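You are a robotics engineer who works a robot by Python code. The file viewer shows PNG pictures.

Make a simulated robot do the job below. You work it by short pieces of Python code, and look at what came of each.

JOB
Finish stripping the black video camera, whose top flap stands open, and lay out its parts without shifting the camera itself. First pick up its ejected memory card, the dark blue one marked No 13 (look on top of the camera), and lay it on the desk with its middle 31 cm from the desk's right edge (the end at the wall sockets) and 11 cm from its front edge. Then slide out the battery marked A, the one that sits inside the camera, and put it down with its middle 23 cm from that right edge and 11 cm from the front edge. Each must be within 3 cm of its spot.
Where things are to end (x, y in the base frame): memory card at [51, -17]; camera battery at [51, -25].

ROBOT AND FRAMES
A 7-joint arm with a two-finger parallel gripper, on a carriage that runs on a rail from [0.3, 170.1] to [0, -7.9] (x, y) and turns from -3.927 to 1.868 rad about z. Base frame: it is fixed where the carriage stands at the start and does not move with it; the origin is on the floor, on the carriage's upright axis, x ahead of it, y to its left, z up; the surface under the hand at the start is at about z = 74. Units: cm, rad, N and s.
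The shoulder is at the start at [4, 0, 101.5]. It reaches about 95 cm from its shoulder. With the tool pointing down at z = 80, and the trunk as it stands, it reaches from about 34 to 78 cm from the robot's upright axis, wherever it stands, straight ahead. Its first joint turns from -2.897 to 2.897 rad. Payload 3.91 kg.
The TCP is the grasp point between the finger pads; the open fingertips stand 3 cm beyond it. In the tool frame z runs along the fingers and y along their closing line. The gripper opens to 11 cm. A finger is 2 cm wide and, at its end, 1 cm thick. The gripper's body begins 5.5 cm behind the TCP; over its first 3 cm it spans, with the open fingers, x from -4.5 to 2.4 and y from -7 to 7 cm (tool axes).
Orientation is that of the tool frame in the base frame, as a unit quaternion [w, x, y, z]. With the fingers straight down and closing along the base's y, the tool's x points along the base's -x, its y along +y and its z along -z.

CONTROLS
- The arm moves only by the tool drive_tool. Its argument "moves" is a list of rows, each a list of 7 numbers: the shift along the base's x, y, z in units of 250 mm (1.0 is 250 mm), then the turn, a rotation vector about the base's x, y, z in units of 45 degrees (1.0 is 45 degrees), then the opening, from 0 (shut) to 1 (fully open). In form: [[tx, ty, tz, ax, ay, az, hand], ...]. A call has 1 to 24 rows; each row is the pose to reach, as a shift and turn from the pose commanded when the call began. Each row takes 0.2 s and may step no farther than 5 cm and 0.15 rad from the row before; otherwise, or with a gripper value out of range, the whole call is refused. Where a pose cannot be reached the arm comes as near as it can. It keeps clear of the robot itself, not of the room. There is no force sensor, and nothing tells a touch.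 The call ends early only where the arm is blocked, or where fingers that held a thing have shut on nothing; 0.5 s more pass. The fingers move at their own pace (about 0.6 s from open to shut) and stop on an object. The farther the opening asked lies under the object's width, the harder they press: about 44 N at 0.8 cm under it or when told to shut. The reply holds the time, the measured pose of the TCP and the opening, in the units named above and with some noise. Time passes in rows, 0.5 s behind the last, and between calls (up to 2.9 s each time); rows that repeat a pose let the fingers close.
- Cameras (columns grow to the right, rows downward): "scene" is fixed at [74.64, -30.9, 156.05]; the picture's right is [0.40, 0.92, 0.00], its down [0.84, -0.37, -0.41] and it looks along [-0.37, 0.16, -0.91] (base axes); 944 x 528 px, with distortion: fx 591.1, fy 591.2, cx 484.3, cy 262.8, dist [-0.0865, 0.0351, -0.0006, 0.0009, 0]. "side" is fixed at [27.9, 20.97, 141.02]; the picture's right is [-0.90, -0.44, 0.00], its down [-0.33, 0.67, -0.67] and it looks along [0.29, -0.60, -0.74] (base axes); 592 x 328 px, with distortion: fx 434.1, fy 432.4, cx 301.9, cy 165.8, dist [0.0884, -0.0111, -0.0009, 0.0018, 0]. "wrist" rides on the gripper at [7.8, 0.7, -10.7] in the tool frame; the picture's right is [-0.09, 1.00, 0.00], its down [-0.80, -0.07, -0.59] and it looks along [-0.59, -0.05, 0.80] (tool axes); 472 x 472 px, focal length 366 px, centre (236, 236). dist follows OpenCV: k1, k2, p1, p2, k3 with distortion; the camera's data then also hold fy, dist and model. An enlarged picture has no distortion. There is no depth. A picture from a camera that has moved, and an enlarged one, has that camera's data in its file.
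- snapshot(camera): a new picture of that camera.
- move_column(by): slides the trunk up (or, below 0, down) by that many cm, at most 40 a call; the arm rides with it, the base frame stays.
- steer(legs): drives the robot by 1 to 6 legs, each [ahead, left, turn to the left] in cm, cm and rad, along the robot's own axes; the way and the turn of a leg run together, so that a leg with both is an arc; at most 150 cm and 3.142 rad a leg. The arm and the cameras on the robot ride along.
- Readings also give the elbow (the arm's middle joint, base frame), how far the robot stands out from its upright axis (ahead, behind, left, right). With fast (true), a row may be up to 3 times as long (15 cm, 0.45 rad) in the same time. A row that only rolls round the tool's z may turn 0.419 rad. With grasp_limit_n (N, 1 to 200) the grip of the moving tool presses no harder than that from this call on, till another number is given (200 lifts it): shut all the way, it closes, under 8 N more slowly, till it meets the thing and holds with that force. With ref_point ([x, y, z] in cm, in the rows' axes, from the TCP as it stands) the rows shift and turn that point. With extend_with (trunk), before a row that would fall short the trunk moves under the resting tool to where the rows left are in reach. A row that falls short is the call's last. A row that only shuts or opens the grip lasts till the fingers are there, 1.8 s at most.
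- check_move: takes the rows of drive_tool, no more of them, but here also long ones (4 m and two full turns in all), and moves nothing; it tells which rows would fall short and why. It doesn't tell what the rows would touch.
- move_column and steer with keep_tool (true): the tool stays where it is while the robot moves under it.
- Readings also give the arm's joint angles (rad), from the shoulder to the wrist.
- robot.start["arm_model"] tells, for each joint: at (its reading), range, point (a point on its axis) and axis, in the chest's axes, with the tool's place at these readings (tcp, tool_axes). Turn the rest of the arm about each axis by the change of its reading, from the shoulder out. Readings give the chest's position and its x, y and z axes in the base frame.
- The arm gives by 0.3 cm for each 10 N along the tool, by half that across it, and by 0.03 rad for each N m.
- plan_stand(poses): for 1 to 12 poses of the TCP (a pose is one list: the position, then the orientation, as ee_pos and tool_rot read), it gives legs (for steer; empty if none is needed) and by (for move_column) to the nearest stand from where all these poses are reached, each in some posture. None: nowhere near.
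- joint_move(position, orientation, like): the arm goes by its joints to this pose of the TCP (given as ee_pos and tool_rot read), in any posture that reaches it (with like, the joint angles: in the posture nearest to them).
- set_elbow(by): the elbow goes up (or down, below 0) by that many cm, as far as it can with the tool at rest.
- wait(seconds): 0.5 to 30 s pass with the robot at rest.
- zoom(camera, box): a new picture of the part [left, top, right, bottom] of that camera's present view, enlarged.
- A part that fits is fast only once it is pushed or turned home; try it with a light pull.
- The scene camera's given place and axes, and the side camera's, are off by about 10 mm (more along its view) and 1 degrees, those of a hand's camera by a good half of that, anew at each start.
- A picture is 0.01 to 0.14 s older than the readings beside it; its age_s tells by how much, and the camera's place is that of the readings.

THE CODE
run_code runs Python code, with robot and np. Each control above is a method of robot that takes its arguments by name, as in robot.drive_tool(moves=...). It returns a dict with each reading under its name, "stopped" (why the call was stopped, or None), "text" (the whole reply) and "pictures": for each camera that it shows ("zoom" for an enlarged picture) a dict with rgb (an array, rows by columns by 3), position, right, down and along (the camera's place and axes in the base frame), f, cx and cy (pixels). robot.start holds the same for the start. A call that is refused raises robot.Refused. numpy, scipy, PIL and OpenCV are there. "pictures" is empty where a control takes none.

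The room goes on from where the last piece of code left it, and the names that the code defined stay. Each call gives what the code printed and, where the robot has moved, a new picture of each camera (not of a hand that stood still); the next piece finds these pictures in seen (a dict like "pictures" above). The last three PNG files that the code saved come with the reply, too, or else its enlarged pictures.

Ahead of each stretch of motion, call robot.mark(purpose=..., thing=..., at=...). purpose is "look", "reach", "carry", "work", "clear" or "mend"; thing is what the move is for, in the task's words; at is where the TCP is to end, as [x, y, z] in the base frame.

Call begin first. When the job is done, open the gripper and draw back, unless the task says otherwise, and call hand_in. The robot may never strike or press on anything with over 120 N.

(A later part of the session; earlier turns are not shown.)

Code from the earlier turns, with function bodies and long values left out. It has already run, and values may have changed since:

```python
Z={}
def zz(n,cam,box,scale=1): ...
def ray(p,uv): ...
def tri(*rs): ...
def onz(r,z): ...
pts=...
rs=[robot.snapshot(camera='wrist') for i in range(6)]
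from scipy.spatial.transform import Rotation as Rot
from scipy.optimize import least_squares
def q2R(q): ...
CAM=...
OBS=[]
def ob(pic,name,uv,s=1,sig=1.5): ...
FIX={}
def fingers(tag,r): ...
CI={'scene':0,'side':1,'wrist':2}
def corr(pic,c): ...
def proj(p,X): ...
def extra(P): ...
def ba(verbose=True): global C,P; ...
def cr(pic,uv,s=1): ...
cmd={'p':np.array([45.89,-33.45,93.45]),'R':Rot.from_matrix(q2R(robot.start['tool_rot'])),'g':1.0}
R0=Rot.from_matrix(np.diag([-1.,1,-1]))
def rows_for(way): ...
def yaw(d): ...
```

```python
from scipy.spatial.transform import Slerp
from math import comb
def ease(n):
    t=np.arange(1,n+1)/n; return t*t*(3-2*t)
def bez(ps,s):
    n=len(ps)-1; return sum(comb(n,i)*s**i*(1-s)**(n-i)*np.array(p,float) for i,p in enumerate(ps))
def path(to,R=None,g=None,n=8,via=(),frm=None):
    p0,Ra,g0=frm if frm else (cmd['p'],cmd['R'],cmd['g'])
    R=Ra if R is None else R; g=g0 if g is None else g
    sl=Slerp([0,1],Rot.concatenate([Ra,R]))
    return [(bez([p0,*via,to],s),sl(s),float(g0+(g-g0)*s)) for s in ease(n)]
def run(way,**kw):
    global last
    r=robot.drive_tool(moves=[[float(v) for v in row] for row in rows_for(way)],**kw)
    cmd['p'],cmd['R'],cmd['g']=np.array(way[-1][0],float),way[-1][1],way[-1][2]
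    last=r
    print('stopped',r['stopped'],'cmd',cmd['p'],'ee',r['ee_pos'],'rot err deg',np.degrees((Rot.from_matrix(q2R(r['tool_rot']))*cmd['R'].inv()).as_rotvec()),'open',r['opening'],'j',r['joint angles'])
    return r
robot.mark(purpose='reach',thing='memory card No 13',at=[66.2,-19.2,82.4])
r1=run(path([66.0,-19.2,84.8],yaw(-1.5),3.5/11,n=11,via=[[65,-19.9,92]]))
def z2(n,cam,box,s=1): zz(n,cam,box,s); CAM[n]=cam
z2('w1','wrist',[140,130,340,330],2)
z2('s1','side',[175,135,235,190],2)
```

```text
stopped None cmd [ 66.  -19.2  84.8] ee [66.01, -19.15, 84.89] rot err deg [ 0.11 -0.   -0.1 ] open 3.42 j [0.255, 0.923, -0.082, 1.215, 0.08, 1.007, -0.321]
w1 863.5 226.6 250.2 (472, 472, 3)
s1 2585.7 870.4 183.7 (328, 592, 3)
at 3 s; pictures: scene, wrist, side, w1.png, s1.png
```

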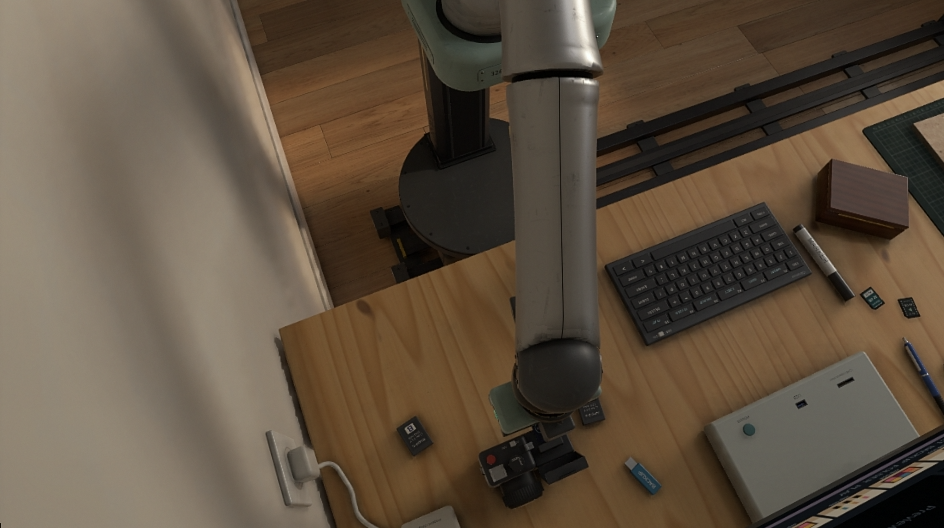

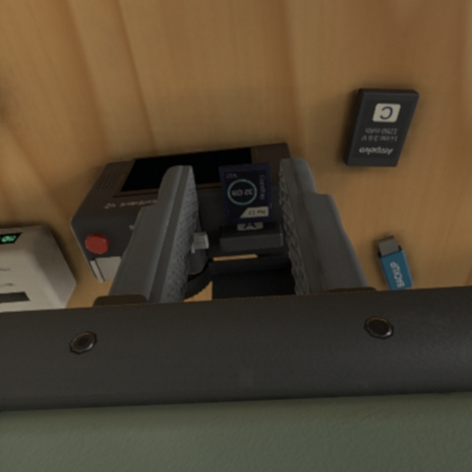

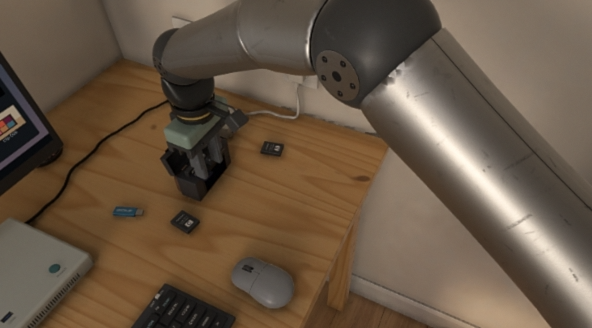

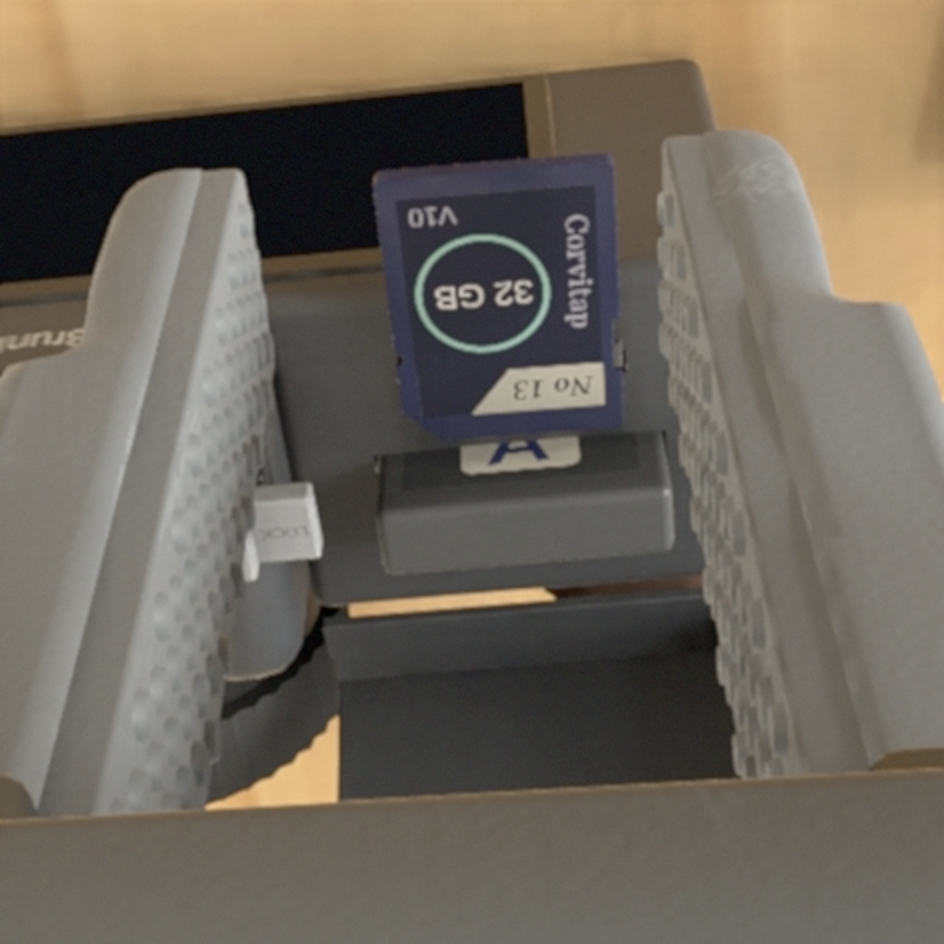

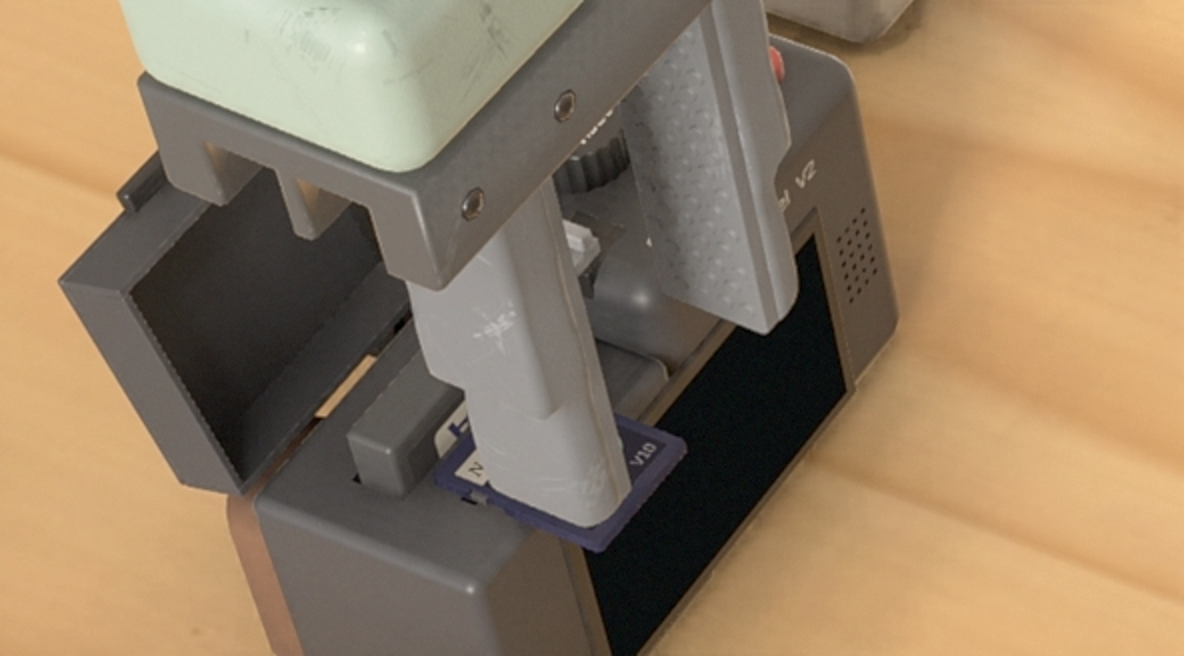

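```python
Z['1w']=seen['wrist']; CAM['1w']='wrist'
fingers('1',r1)
ob('w1','1Ln',(243,167),2,2); ob('w1','1Rn',(662,137),2,2)
ob('s1','1Ln',(763,336),2,1.5); ob('s1','1Lf',(662,294),2,1.5)
ob('w1','card_back_-y',(372,181),2,1); ob('w1','card_back_+y',(614,163),2,1); ob('w1','card_front_+y',(622,428),2,1); ob('w1','ring',(483,293.5),2,0.7)
ob('w1','bat_back+y',(667,491),2,1.5); ob('w1','bat_back-y',(383,514),2,1.5); ob('w1','bat_front+y',(668,545),2,1.5); ob('w1','bat_front-y',(390,570),2,1.5)
ob('w1','lock_back',(316,497),2,1.5); ob('w1','lock_front',(322,557),2,1.5)
ob('1w','C',(386,113),1,.7); ob('1w','red',(96,245),1,1)
ba()
print(onz(cr('w1',(690,60),2),74.05),onz(cr('w1',(10,133),2),74.05))
for u in [(290,292),(370,286),(640,264)]: print(onz(cr('w1',u,2),P['ring'][2]-0.21-0.1))
```

```text
[[ 0.83 -0.34  0.08]
 [-0.15  0.1   0.04]
 [-0.21  0.06  0.66]] [[-0.6  -0.18 -0.78]
 [-0.15  0.26  0.72]
 [-0.23  0.12 -0.09]] 25.729160545725062
B [ 60.75 -34.78  74.72] [0.06 0.08 0.11]
Bo [ 63.09 -35.12  74.71] [0.06 0.08 0.11]
C [ 66.39 -10.93  74.72] [0.05 0.05 0.11]
bat_back+y [ 69.94 -17.43  80.25] [0.06 0.04 0.1 ]
bat_back-y [ 69.86 -20.51  80.3 ] [0.06 0.05 0.1 ]
bat_front+y [ 70.71 -17.45  80.22] [0.07 0.04 0.1 ]
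bat_front-y [ 70.69 -20.56  80.22] [0.06 0.05 0.1 ]
card_back_+y [ 66.44 -17.75  79.41] [0.05 0.04 0.09]
card_back_-y [ 66.38 -20.14  79.44] [0.05 0.04 0.09]
card_front_+y [ 69.59 -17.85  79.48] [0.06 0.04 0.09]
corner [ 39.85 -47.82  73.82] [0.08 0.14 0.16]
knot [ 41.47 -35.19  73.77] [0.11 0.13 0.15]
lock_back [ 69.1  -21.13  80.89] [0.06 0.04 0.09]
lock_front [ 69.84 -21.13  80.95] [0.06 0.04 0.09]
red [ 69.08 -26.58  80.85] [0.06 0.05 0.1 ]
ring [ 67.79 -19.19  79.41] [0.05 0.04 0.09]
usb1 [75.67 -9.   74.33] [0.09 0.07 0.15]
usb2 [ 76.07 -10.14  74.34] [0.09 0.07 0.15]
res c card_back_+y [-1.65 -0.47]
res 0side knot [ 2.   -0.04]
res wR 0Rn [-1.59 -1.64]
res wR 0Rf [-1.56  0.54]
res sF 0Lf [ 2.9  -1.57]
res sF 0Rf [-1.91  0.42]
res w1 1Ln [3.67 0.44]
res w1 1Rn [ 1.78 -0.28]
res s1 1Lf [-1.84 -0.59]
res w1 lock_back [-1.96  0.06]
[ 67.76 -16.44  74.05] [ 67.74 -25.32  74.05]
[ 67.7  -21.23  79.1 ]
[ 67.73 -20.38  79.1 ]
[ 67.8  -17.53  79.1 ]
at 3 s; pictures: none, as the robot has not moved
```

```python
robot.mark(purpose='reach',thing='memory card No 13',at=[66.5,-18.95,82.1])
r2=run(path([66.5,-18.97,82.03],n=4,via=[[66.5,-18.97,83.6]]))
z2('w2','wrist',[160,130,320,290],2)
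z2('s2','side',[180,150,230,190],2)
```

```text
stopped None cmd [ 66.5  -18.97  82.03] ee [66.39, -18.92, 82.09] rot err deg [ 0.11 -0.   -0.1 ] open 3.42 j [0.251, 0.97, -0.079, 1.206, 0.082, 0.969, -0.316]
w2 1079.4 224.2 312.7 (472, 472, 3)
s2 3558.6 1087.0 129.3 (328, 592, 3)
at 4 s; pictures: scene, wrist, side, w2.png, s2.png
```

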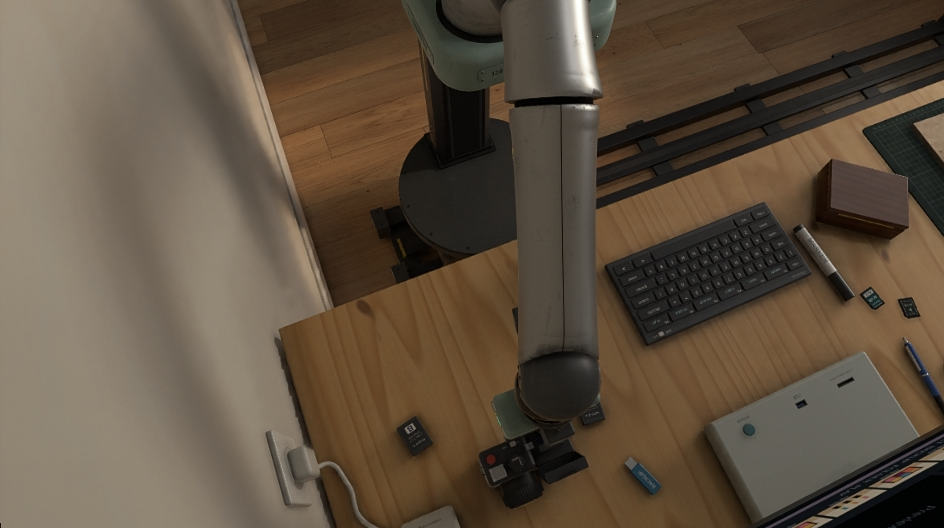

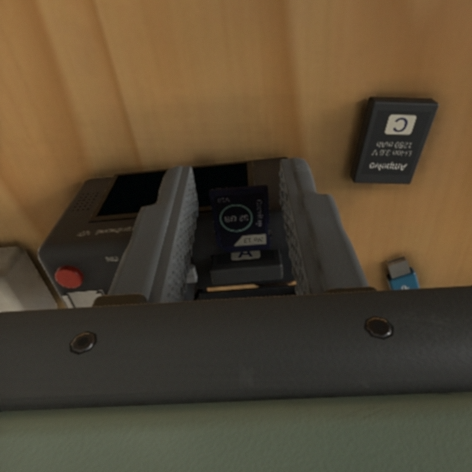

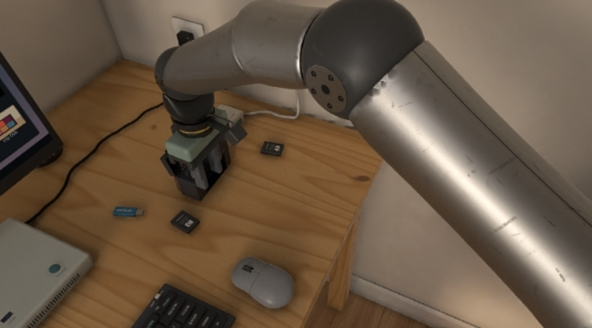

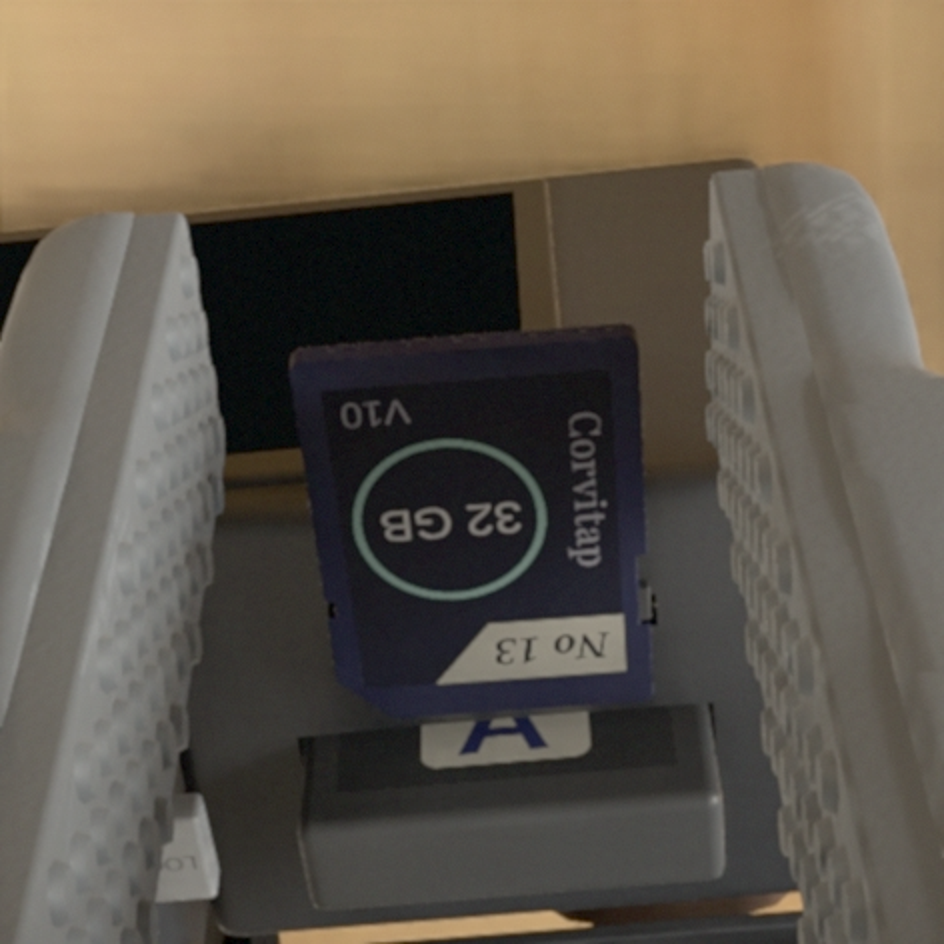

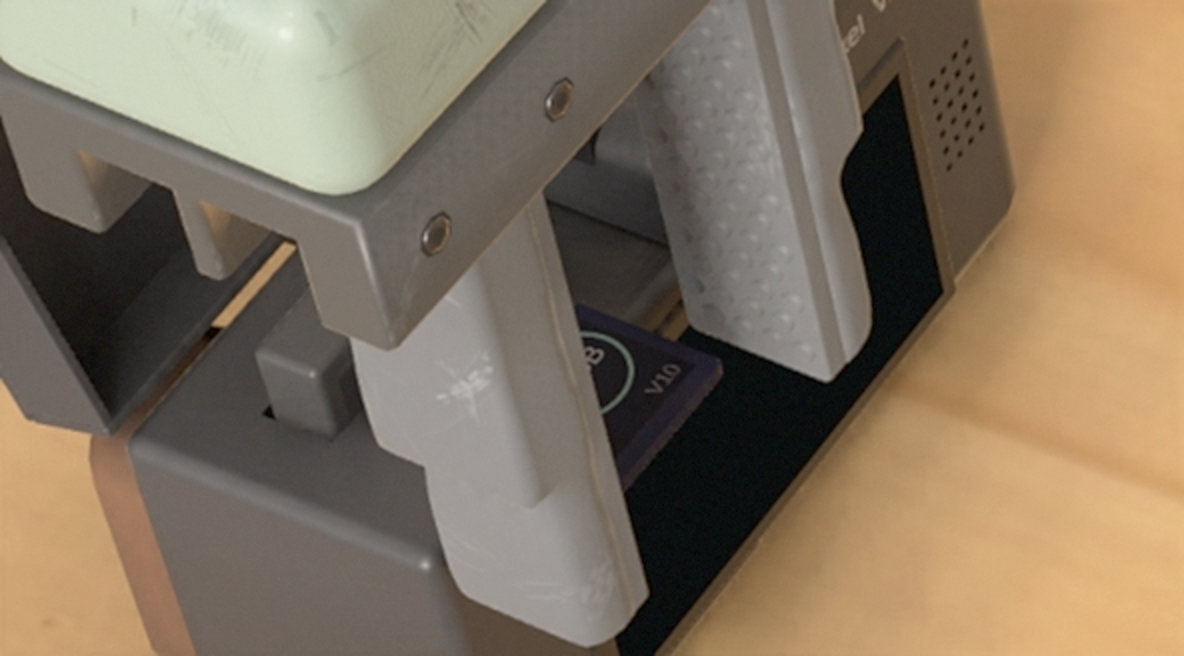

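```python
Z['2w']=seen['wrist']; CAM['2w']='wrist'
fingers('2',r2)
print('Ln',tri(cr('w2',(187,212),2),cr('s2',(828,383),2)),FIX['2Ln'])
print('card',tri(cr('w2',(289,362),2),cr('s2',(722,360),2)))
ob('s2','2Ln',(828,383),2,2); ob('s2','2Lf',(690,328),2,2)
ob('w2','card_back_-y',(289,362),2,2); ob('w2','card_back_+y',(638,335),2,2); ob('w2','card_front_+y',(654,698),2,2); ob('w2','ring',(449,519),2,2)
ob('2w','C',(400.5,125),1,1); ob('2w','red',(68,278),1,1.5)
ba()
print(Z['w2']['position']-r2['ee_pos'],Z['w1']['position']-r1['ee_pos'])
```

```text
Ln (array([ 65.44, -20.73,  78.85]), [0.01, 0.01]) [ 65.34 -20.6   79.09]
card (array([ 66.39, -20.15,  79.38]), [0.02, 0.02])
[[ 0.73 -0.26  0.03]
 [-0.12  0.17  0.02]
 [-0.22  0.07  0.64]] [[-0.52 -0.11 -0.81]
 [-0.1   0.24  0.74]
 [-0.25  0.16 -0.09]] 30.286805263739097
B [ 60.74 -34.76  74.76] [0.06 0.07 0.1 ]
Bo [ 63.08 -35.1   74.76] [0.06 0.07 0.1 ]
C [ 66.38 -10.91  74.76] [0.05 0.05 0.1 ]
bat_back+y [ 69.94 -17.43  80.28] [0.06 0.05 0.09]
bat_back-y [ 69.85 -20.51  80.33] [0.06 0.05 0.09]
bat_front+y [ 70.71 -17.44  80.25] [0.06 0.05 0.09]
bat_front-y [ 70.69 -20.55  80.25] [0.06 0.05 0.09]
card_back_+y [ 66.43 -17.74  79.44] [0.05 0.04 0.08]
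card_back_-y [ 66.37 -20.14  79.46] [0.04 0.04 0.08]
card_front_+y [ 69.58 -17.84  79.51] [0.05 0.04 0.08]
corner [ 39.86 -47.8   73.86] [0.08 0.12 0.15]
knot [ 41.48 -35.17  73.81] [0.11 0.12 0.14]
lock_back [ 69.1  -21.12  80.92] [0.05 0.04 0.08]
lock_front [ 69.84 -21.12  80.98] [0.05 0.04 0.08]
red [ 69.08 -26.58  80.88] [0.05 0.05 0.09]
ring [ 67.78 -19.18  79.44] [0.05 0.04 0.08]
usb1 [75.67 -8.99 74.38] [0.08 0.07 0.14]
usb2 [ 76.06 -10.12  74.39] [0.08 0.07 0.14]
res 0side knot [ 2.02 -0.07]
res wL 0Ln [-0.55 -1.57]
res wR 0Rn [-1.96 -1.88]
res wR 0Rf [-1.92  0.25]
res sF 0Lf [ 3.04 -1.58]
res sF 0Rf [-1.79  0.49]
res w1 1Ln [3.57 0.14]
res w1 1Rn [ 1.55 -0.57]
res s1 1Lf [-1.65 -0.36]
res w1 lock_back [-1.98  0.05]
res s2 2Lf [-1.83 -1.29]
[-7.72  0.91 10.83] [-7.62  0.89 10.69]
at 4 s; pictures: none, as the robot has not moved
```

```python
r3=run([(cmd['p']+[0,0.03,0.03],cmd['R'],0.0)],grasp_limit_n=10)
z2('w3','wrist',[160,130,320,290],2)
z2('s3','side',[180,150,230,190],2)
```

```text
stopped None cmd [ 66.5  -18.94  82.06] ee [66.31, -18.83, 82.05] rot err deg [-0.11  0.   -0.1 ] open 2.34 j [0.246, 0.969, -0.084, 1.21, 0.079, 0.967, -0.311]
w3 1079.4 224.2 312.7 (472, 472, 3)
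s3 3558.6 1087.0 129.3 (328, 592, 3)
at 5 s; pictures: scene, wrist, side, w3.png, s3.png
```

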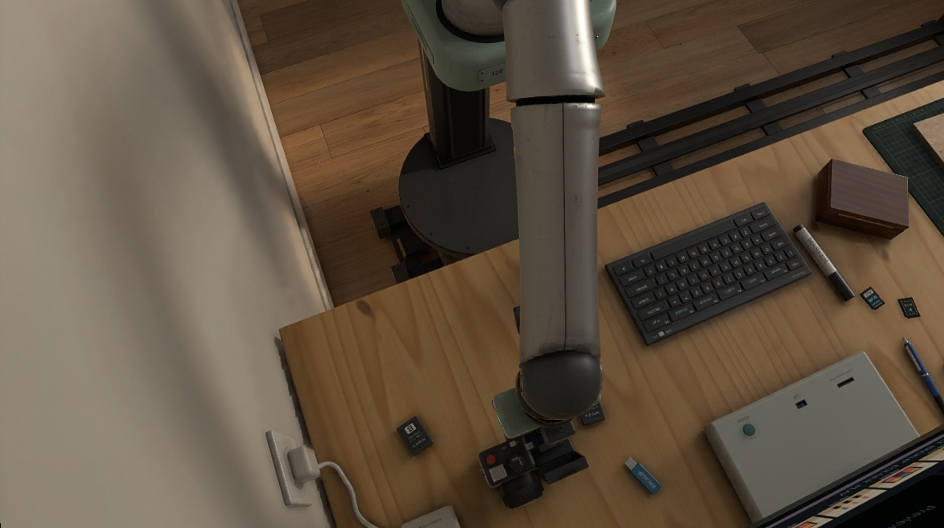

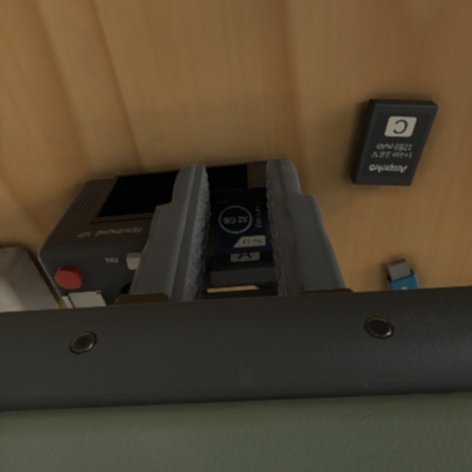

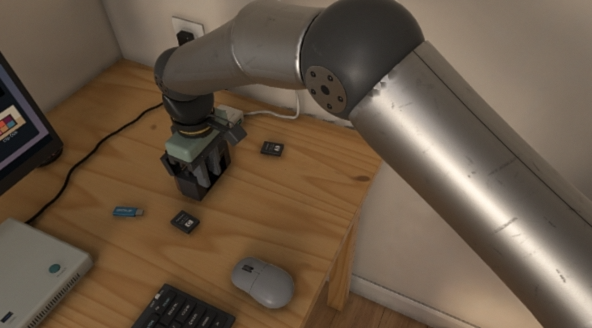

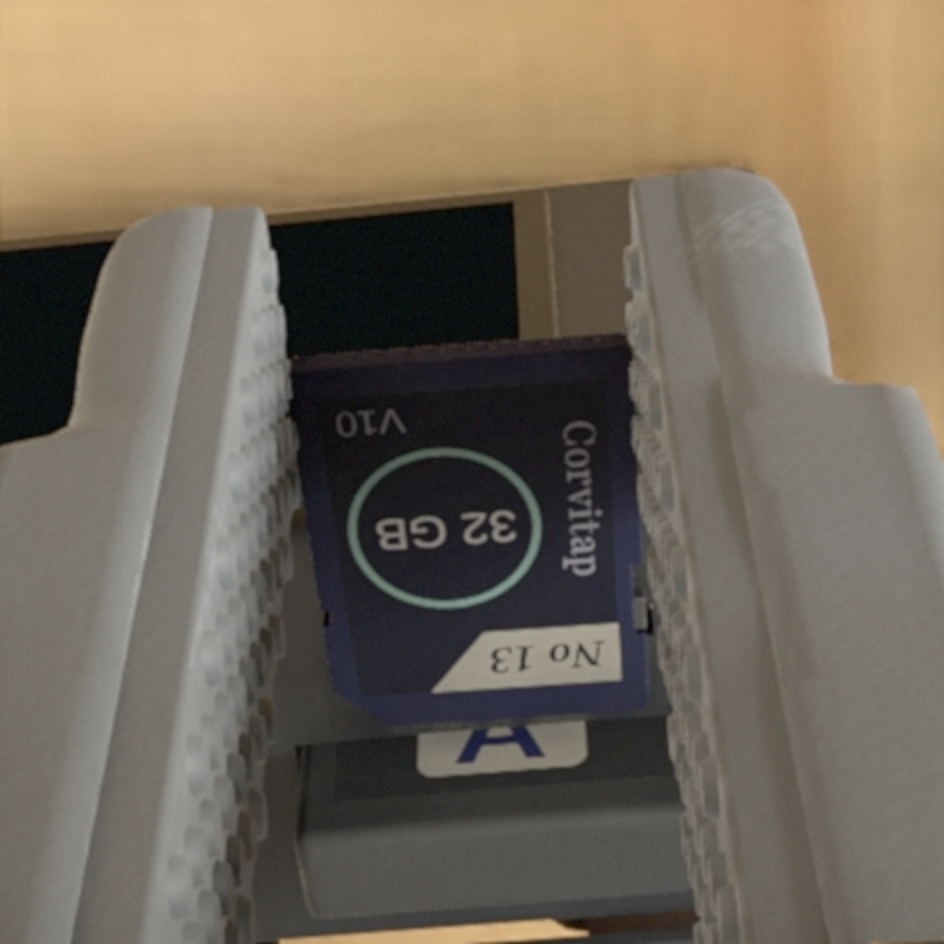

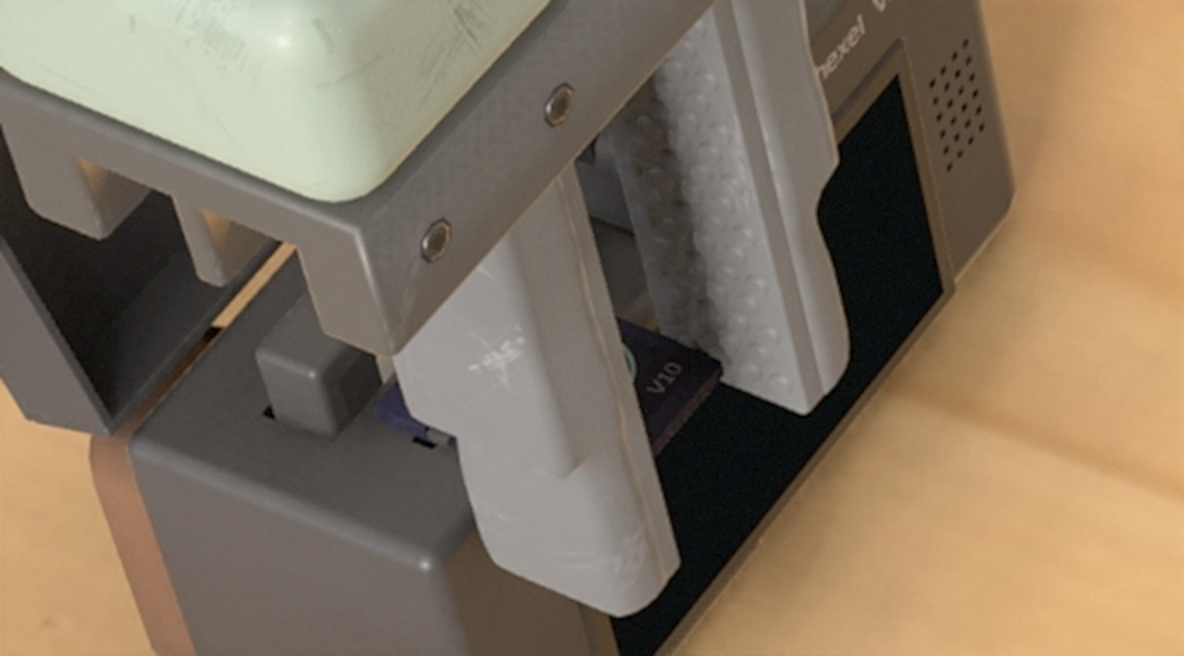

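```python
robot.mark(purpose='carry',thing='memory card No 13',at=[49.4,-17,76.95])
r4=run(path([49.45,-17.05,77.9],n=12,via=[[66,-18.9,87.5],[49.45,-17.05,85.5]]))
z2('w4','wrist',[160,130,320,290],2)
c=proj(corr('0side',C),[50.3,-17,75]); print(c)
z2('s4','side',[int(c[0]-28),int(c[1]-20),int(c[0]+28),int(c[1]+20)],2)
c=proj(corr('0scene',C),[50.3,-17,75]); print(c)
z2('t4','scene',[int(c[0]-45),int(c[1]-35),int(c[0]+45),int(c[1]+35)],1)
```

```text
stopped None cmd [ 49.45 -17.05  77.9 ] ee [49.59, -16.99, 77.96] rot err deg [-0.11  0.   -0.1 ] open 2.33 j [0.302, 0.709, -0.068, 1.916, 0.082, 0.52, -0.398]
w4 1079.4 224.2 312.7 (472, 472, 3)
[282.77 228.23]
s4 3558.6 459.0 -346.8 (328, 592, 3)
[500.23 312.02]
t4 4403.0 354.7 -105.7 (523, 944, 3)
at 8 s; pictures: scene, wrist, side, w4.png, s4.png, t4.png
```

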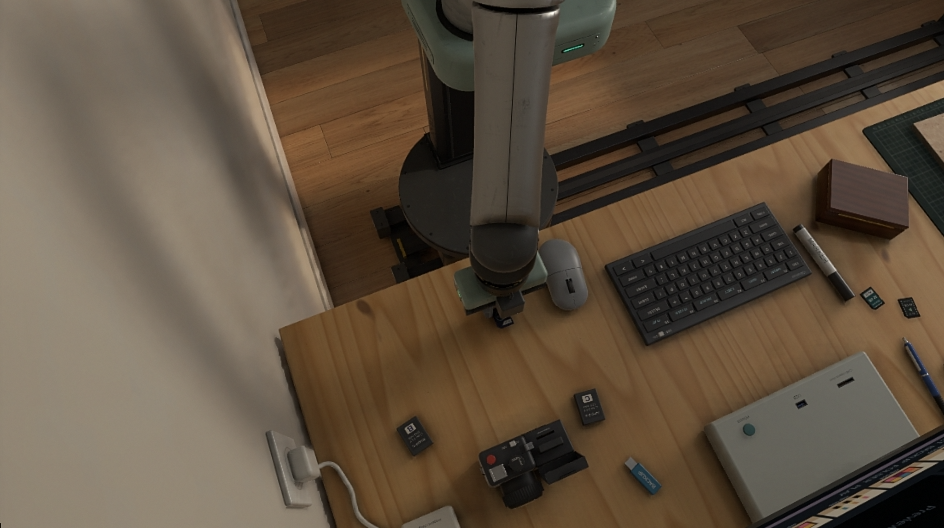

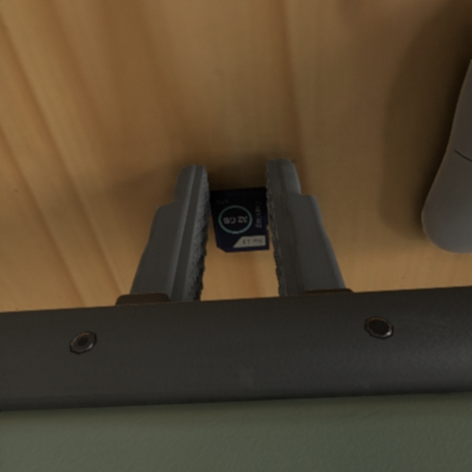

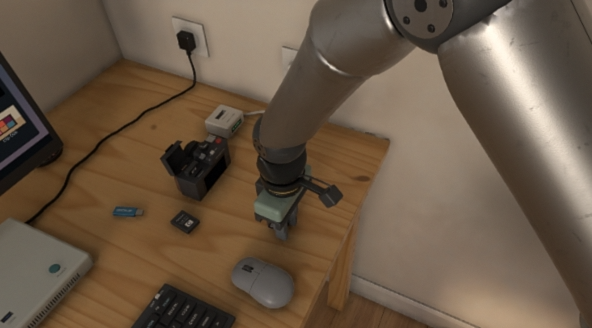

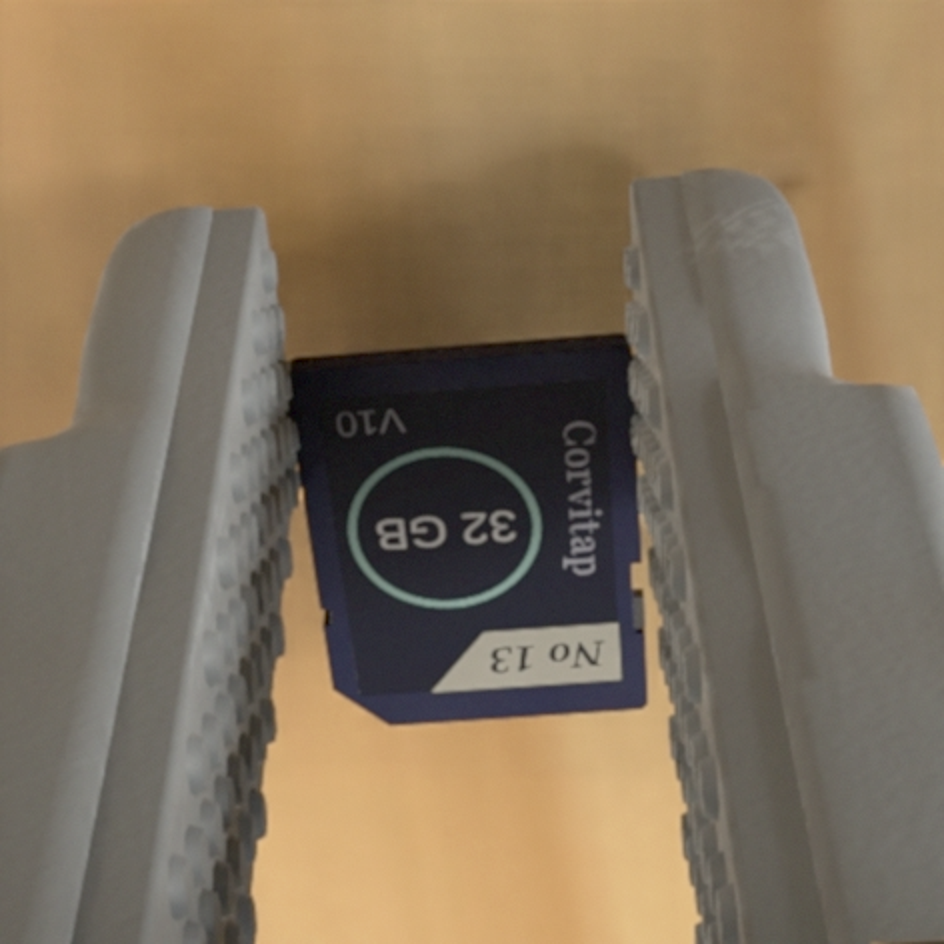

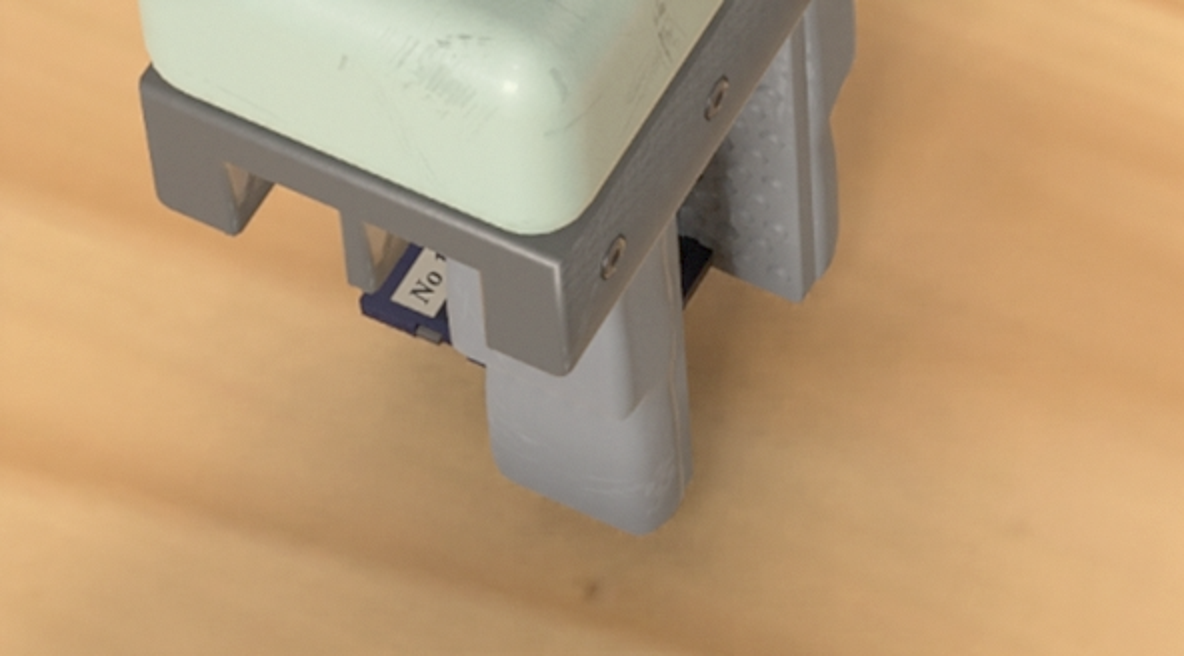

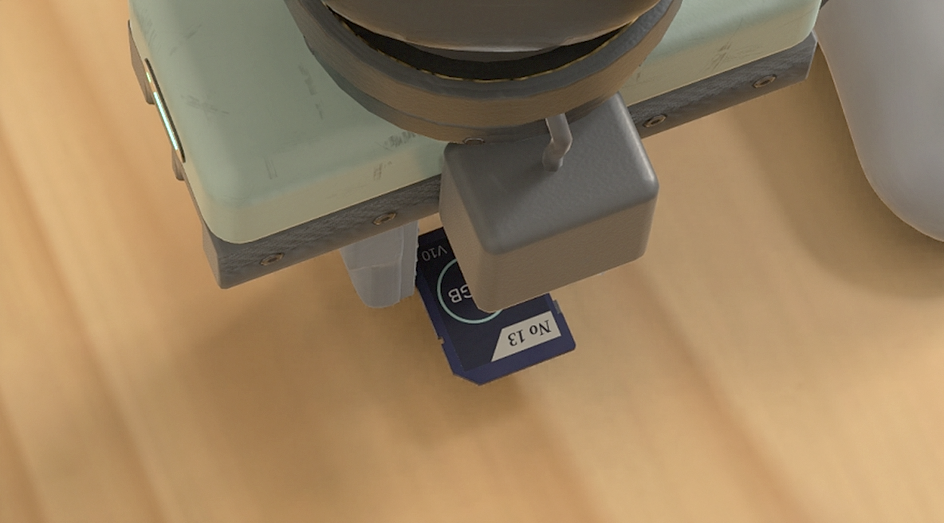

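```python
print('speck',tri(cr('w4',(788,182),2),cr('s4',(590,590),2)))
print('Ln',tri(cr('w4',(264,207),2),cr('s4',(799,304),2)))
print('card',tri(cr('w4',(647,708),2),cr('s4',(360,300),2),cr('t4',(577,346))))
print('label',tri(cr('w4',(622,680),2),cr('s4',(391,299),2),cr('t4',(561,334))))
z2('a2','scene',[510,405,595,480])
z2('c2','side',[172,148,220,185],2)
```

```text
speck (array([ 49.38, -14.68,  73.78]), [0.03, 0.03])
Ln (array([ 48.6 , -18.32,  74.93]), [0.04, 0.04])
card (array([ 52.79, -15.98,  75.51]), [0.06, 0.03, 0.04])
label (array([ 52.47, -16.15,  75.53]), [0.07, 0.05, 0.03])
a2 3994.7 5.6 -966.1 (523, 944, 3)
c2 3844.9 1229.4 157.6 (328, 592, 3)
at 8 s; pictures: a2.png, c2.png
```

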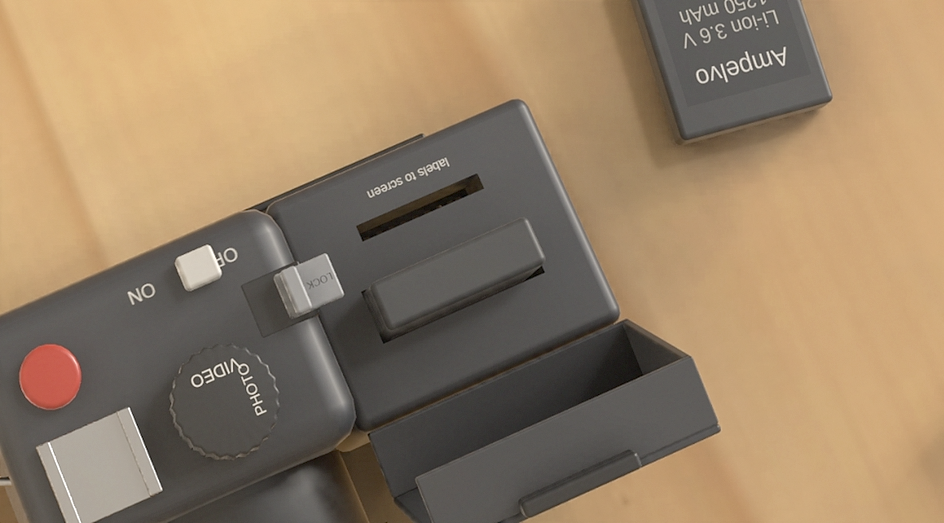

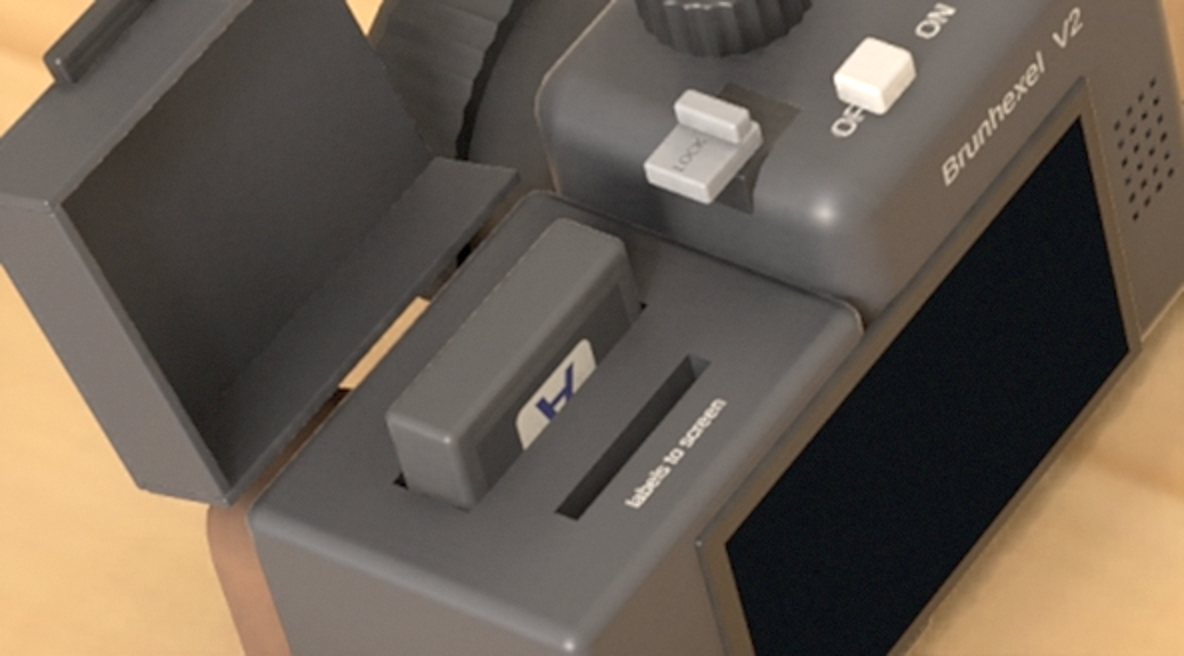

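```python
robot.mark(purpose='carry',thing='memory card No 13',at=[49.75,-17,76.95])
r5=run(path([49.65,-17.03,76.91],Rot.from_euler('y',8,degrees=True)*cmd['R'],n=4))
z2('s5','side',[254,208,310,248],2)
robot.mark(purpose='clear',thing='memory card No 13',at=[49.75,-17,76.95])
r6=run([(cmd['p'],cmd['R'],3.3/11)])
z2('w6','wrist',[160,130,320,290],2)
z2('t6','scene',[455,277,545,347],1)
```

```text
stopped None cmd [ 49.65 -17.03  76.91] ee [49.76, -17.09, 77.06] rot err deg [ 0.1   0.03 -0.12] open 2.33 j [0.255, 0.778, -0.108, 1.812, 0.051, 0.688, -0.351]
s5 3558.6 459.0 -346.8 (328, 592, 3)
stopped None cmd [ 49.65 -17.03  76.91] ee [49.66, -17.1, 77.23] rot err deg [ 0.1   0.15 -0.12] open 3.32 j [0.257, 0.778, -0.108, 1.81, 0.051, 0.691, -0.351]
w6 1079.4 224.2 312.7 (472, 472, 3)
t6 4403.0 354.7 -105.7 (523, 944, 3)
at 10 s; pictures: scene, wrist, side, s5.png, w6.png, t6.png
```

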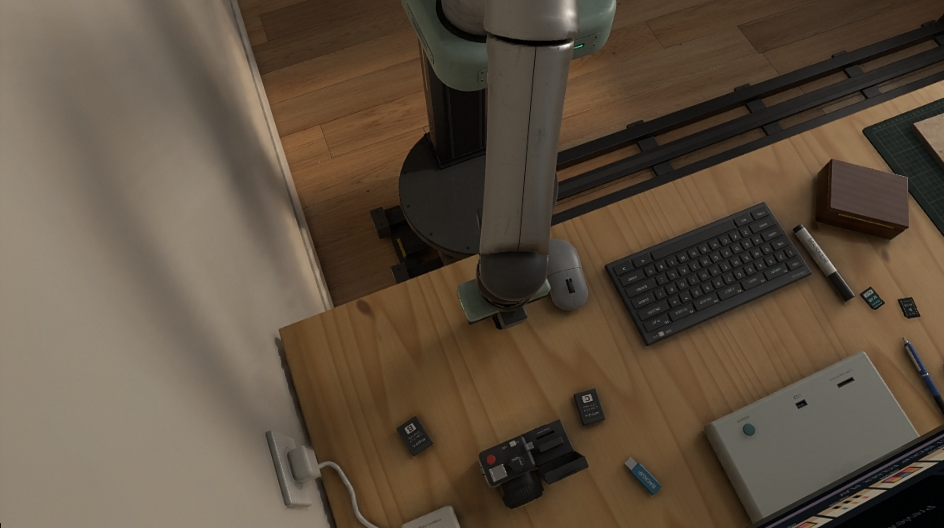

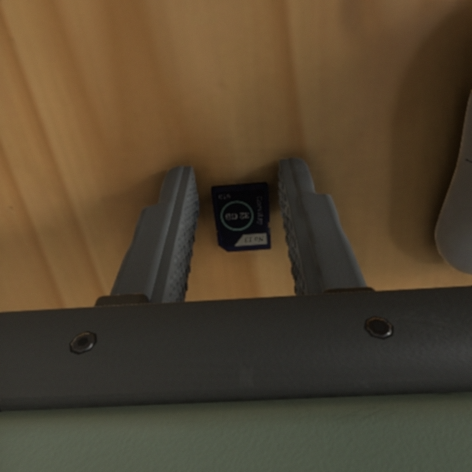

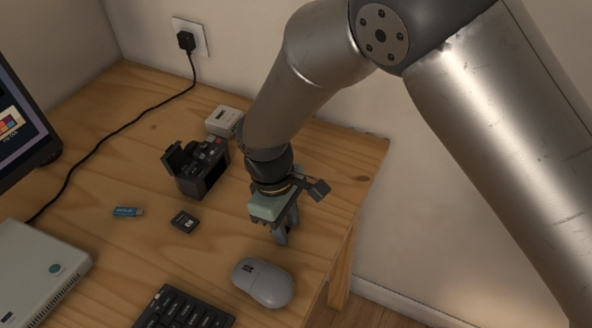

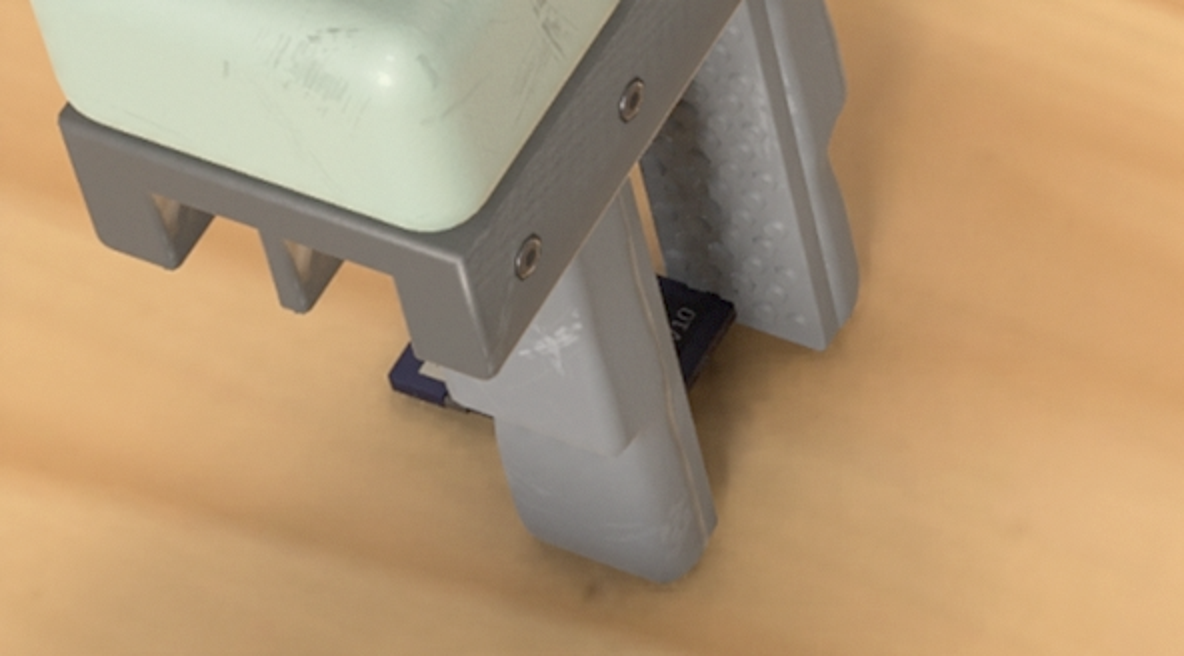

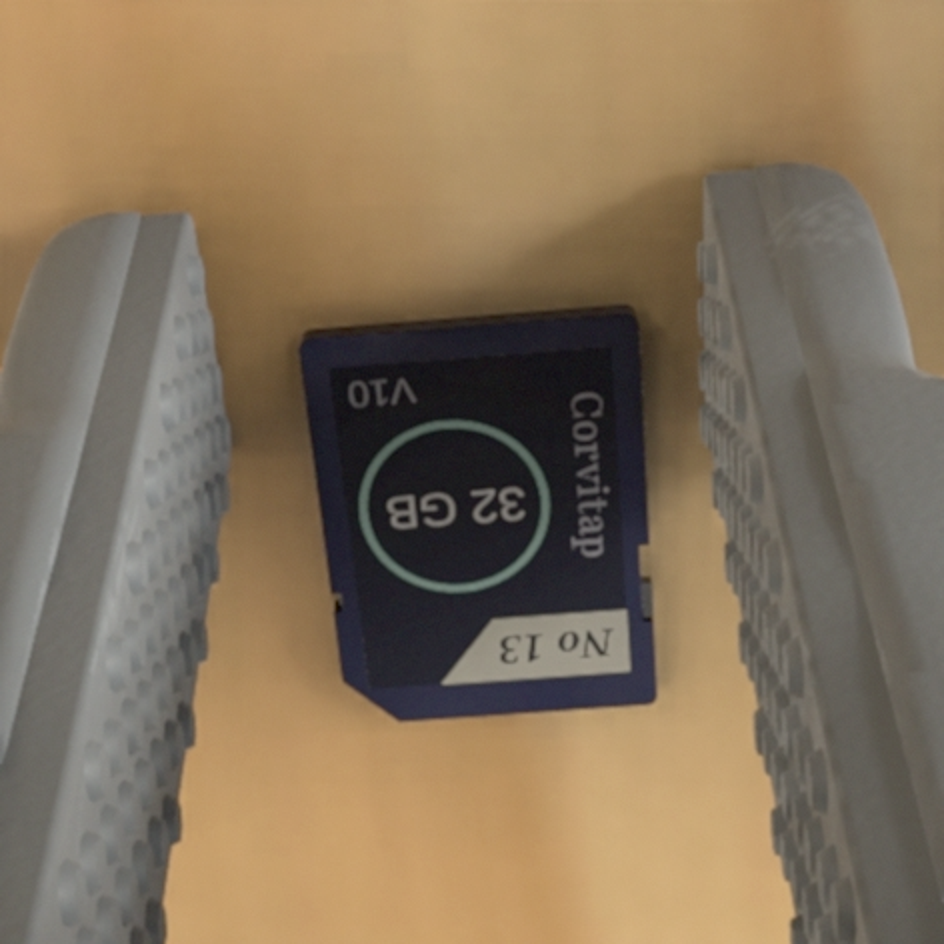

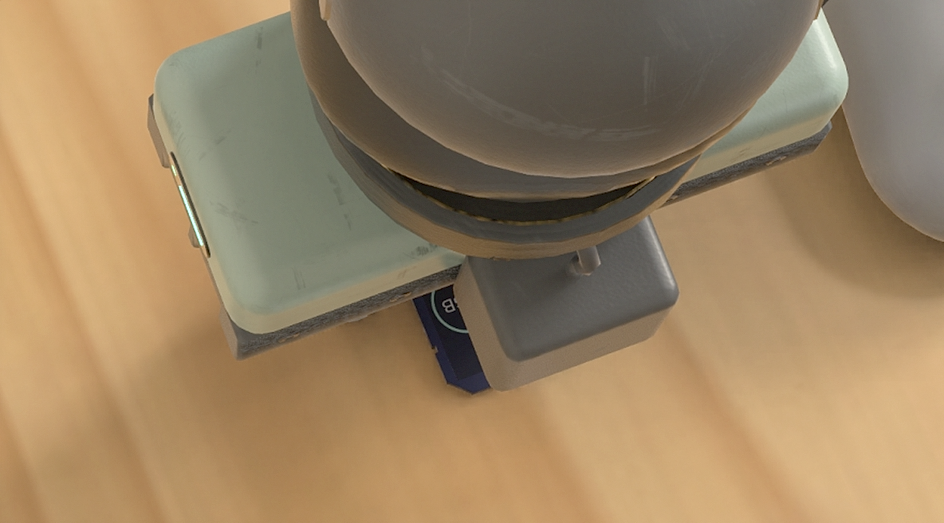

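```python
robot.mark(purpose='reach',thing='battery A',at=[70.3,-19.0,82.5])
way=path([70.25,-19.0,84.4],yaw(-91),n=17,via=[[49.65,-17,88],[68.5,-19,89]])
way=[(p,R,(3.3 if i<5 else 2.8 if i==5 else 2.3 if i==6 else 1.75)/11) for i,(p,R,g) in enumerate(way)]
r7=run(way)
z2('w7','wrist',[140,110,340,310],2)
z2('s7','side',[160,135,225,190],2)
z2('t7','scene',[455,277,545,347],1)
```

```text
stopped None cmd [ 70.25 -19.    84.4 ] ee [70.24, -18.99, 84.27] rot err deg [-0.32  0.16  0.03] open 1.85 j [0.087, 1.087, -0.426, 0.969, 0.405, 1.157, 1.122]
w7 863.5 226.6 297.4 (472, 472, 3)
s7 2585.7 943.9 183.7 (328, 592, 3)
t7 4403.0 354.7 -105.7 (523, 944, 3)
at 13 s; pictures: scene, wrist, side, w7.png, s7.png, t7.png
```

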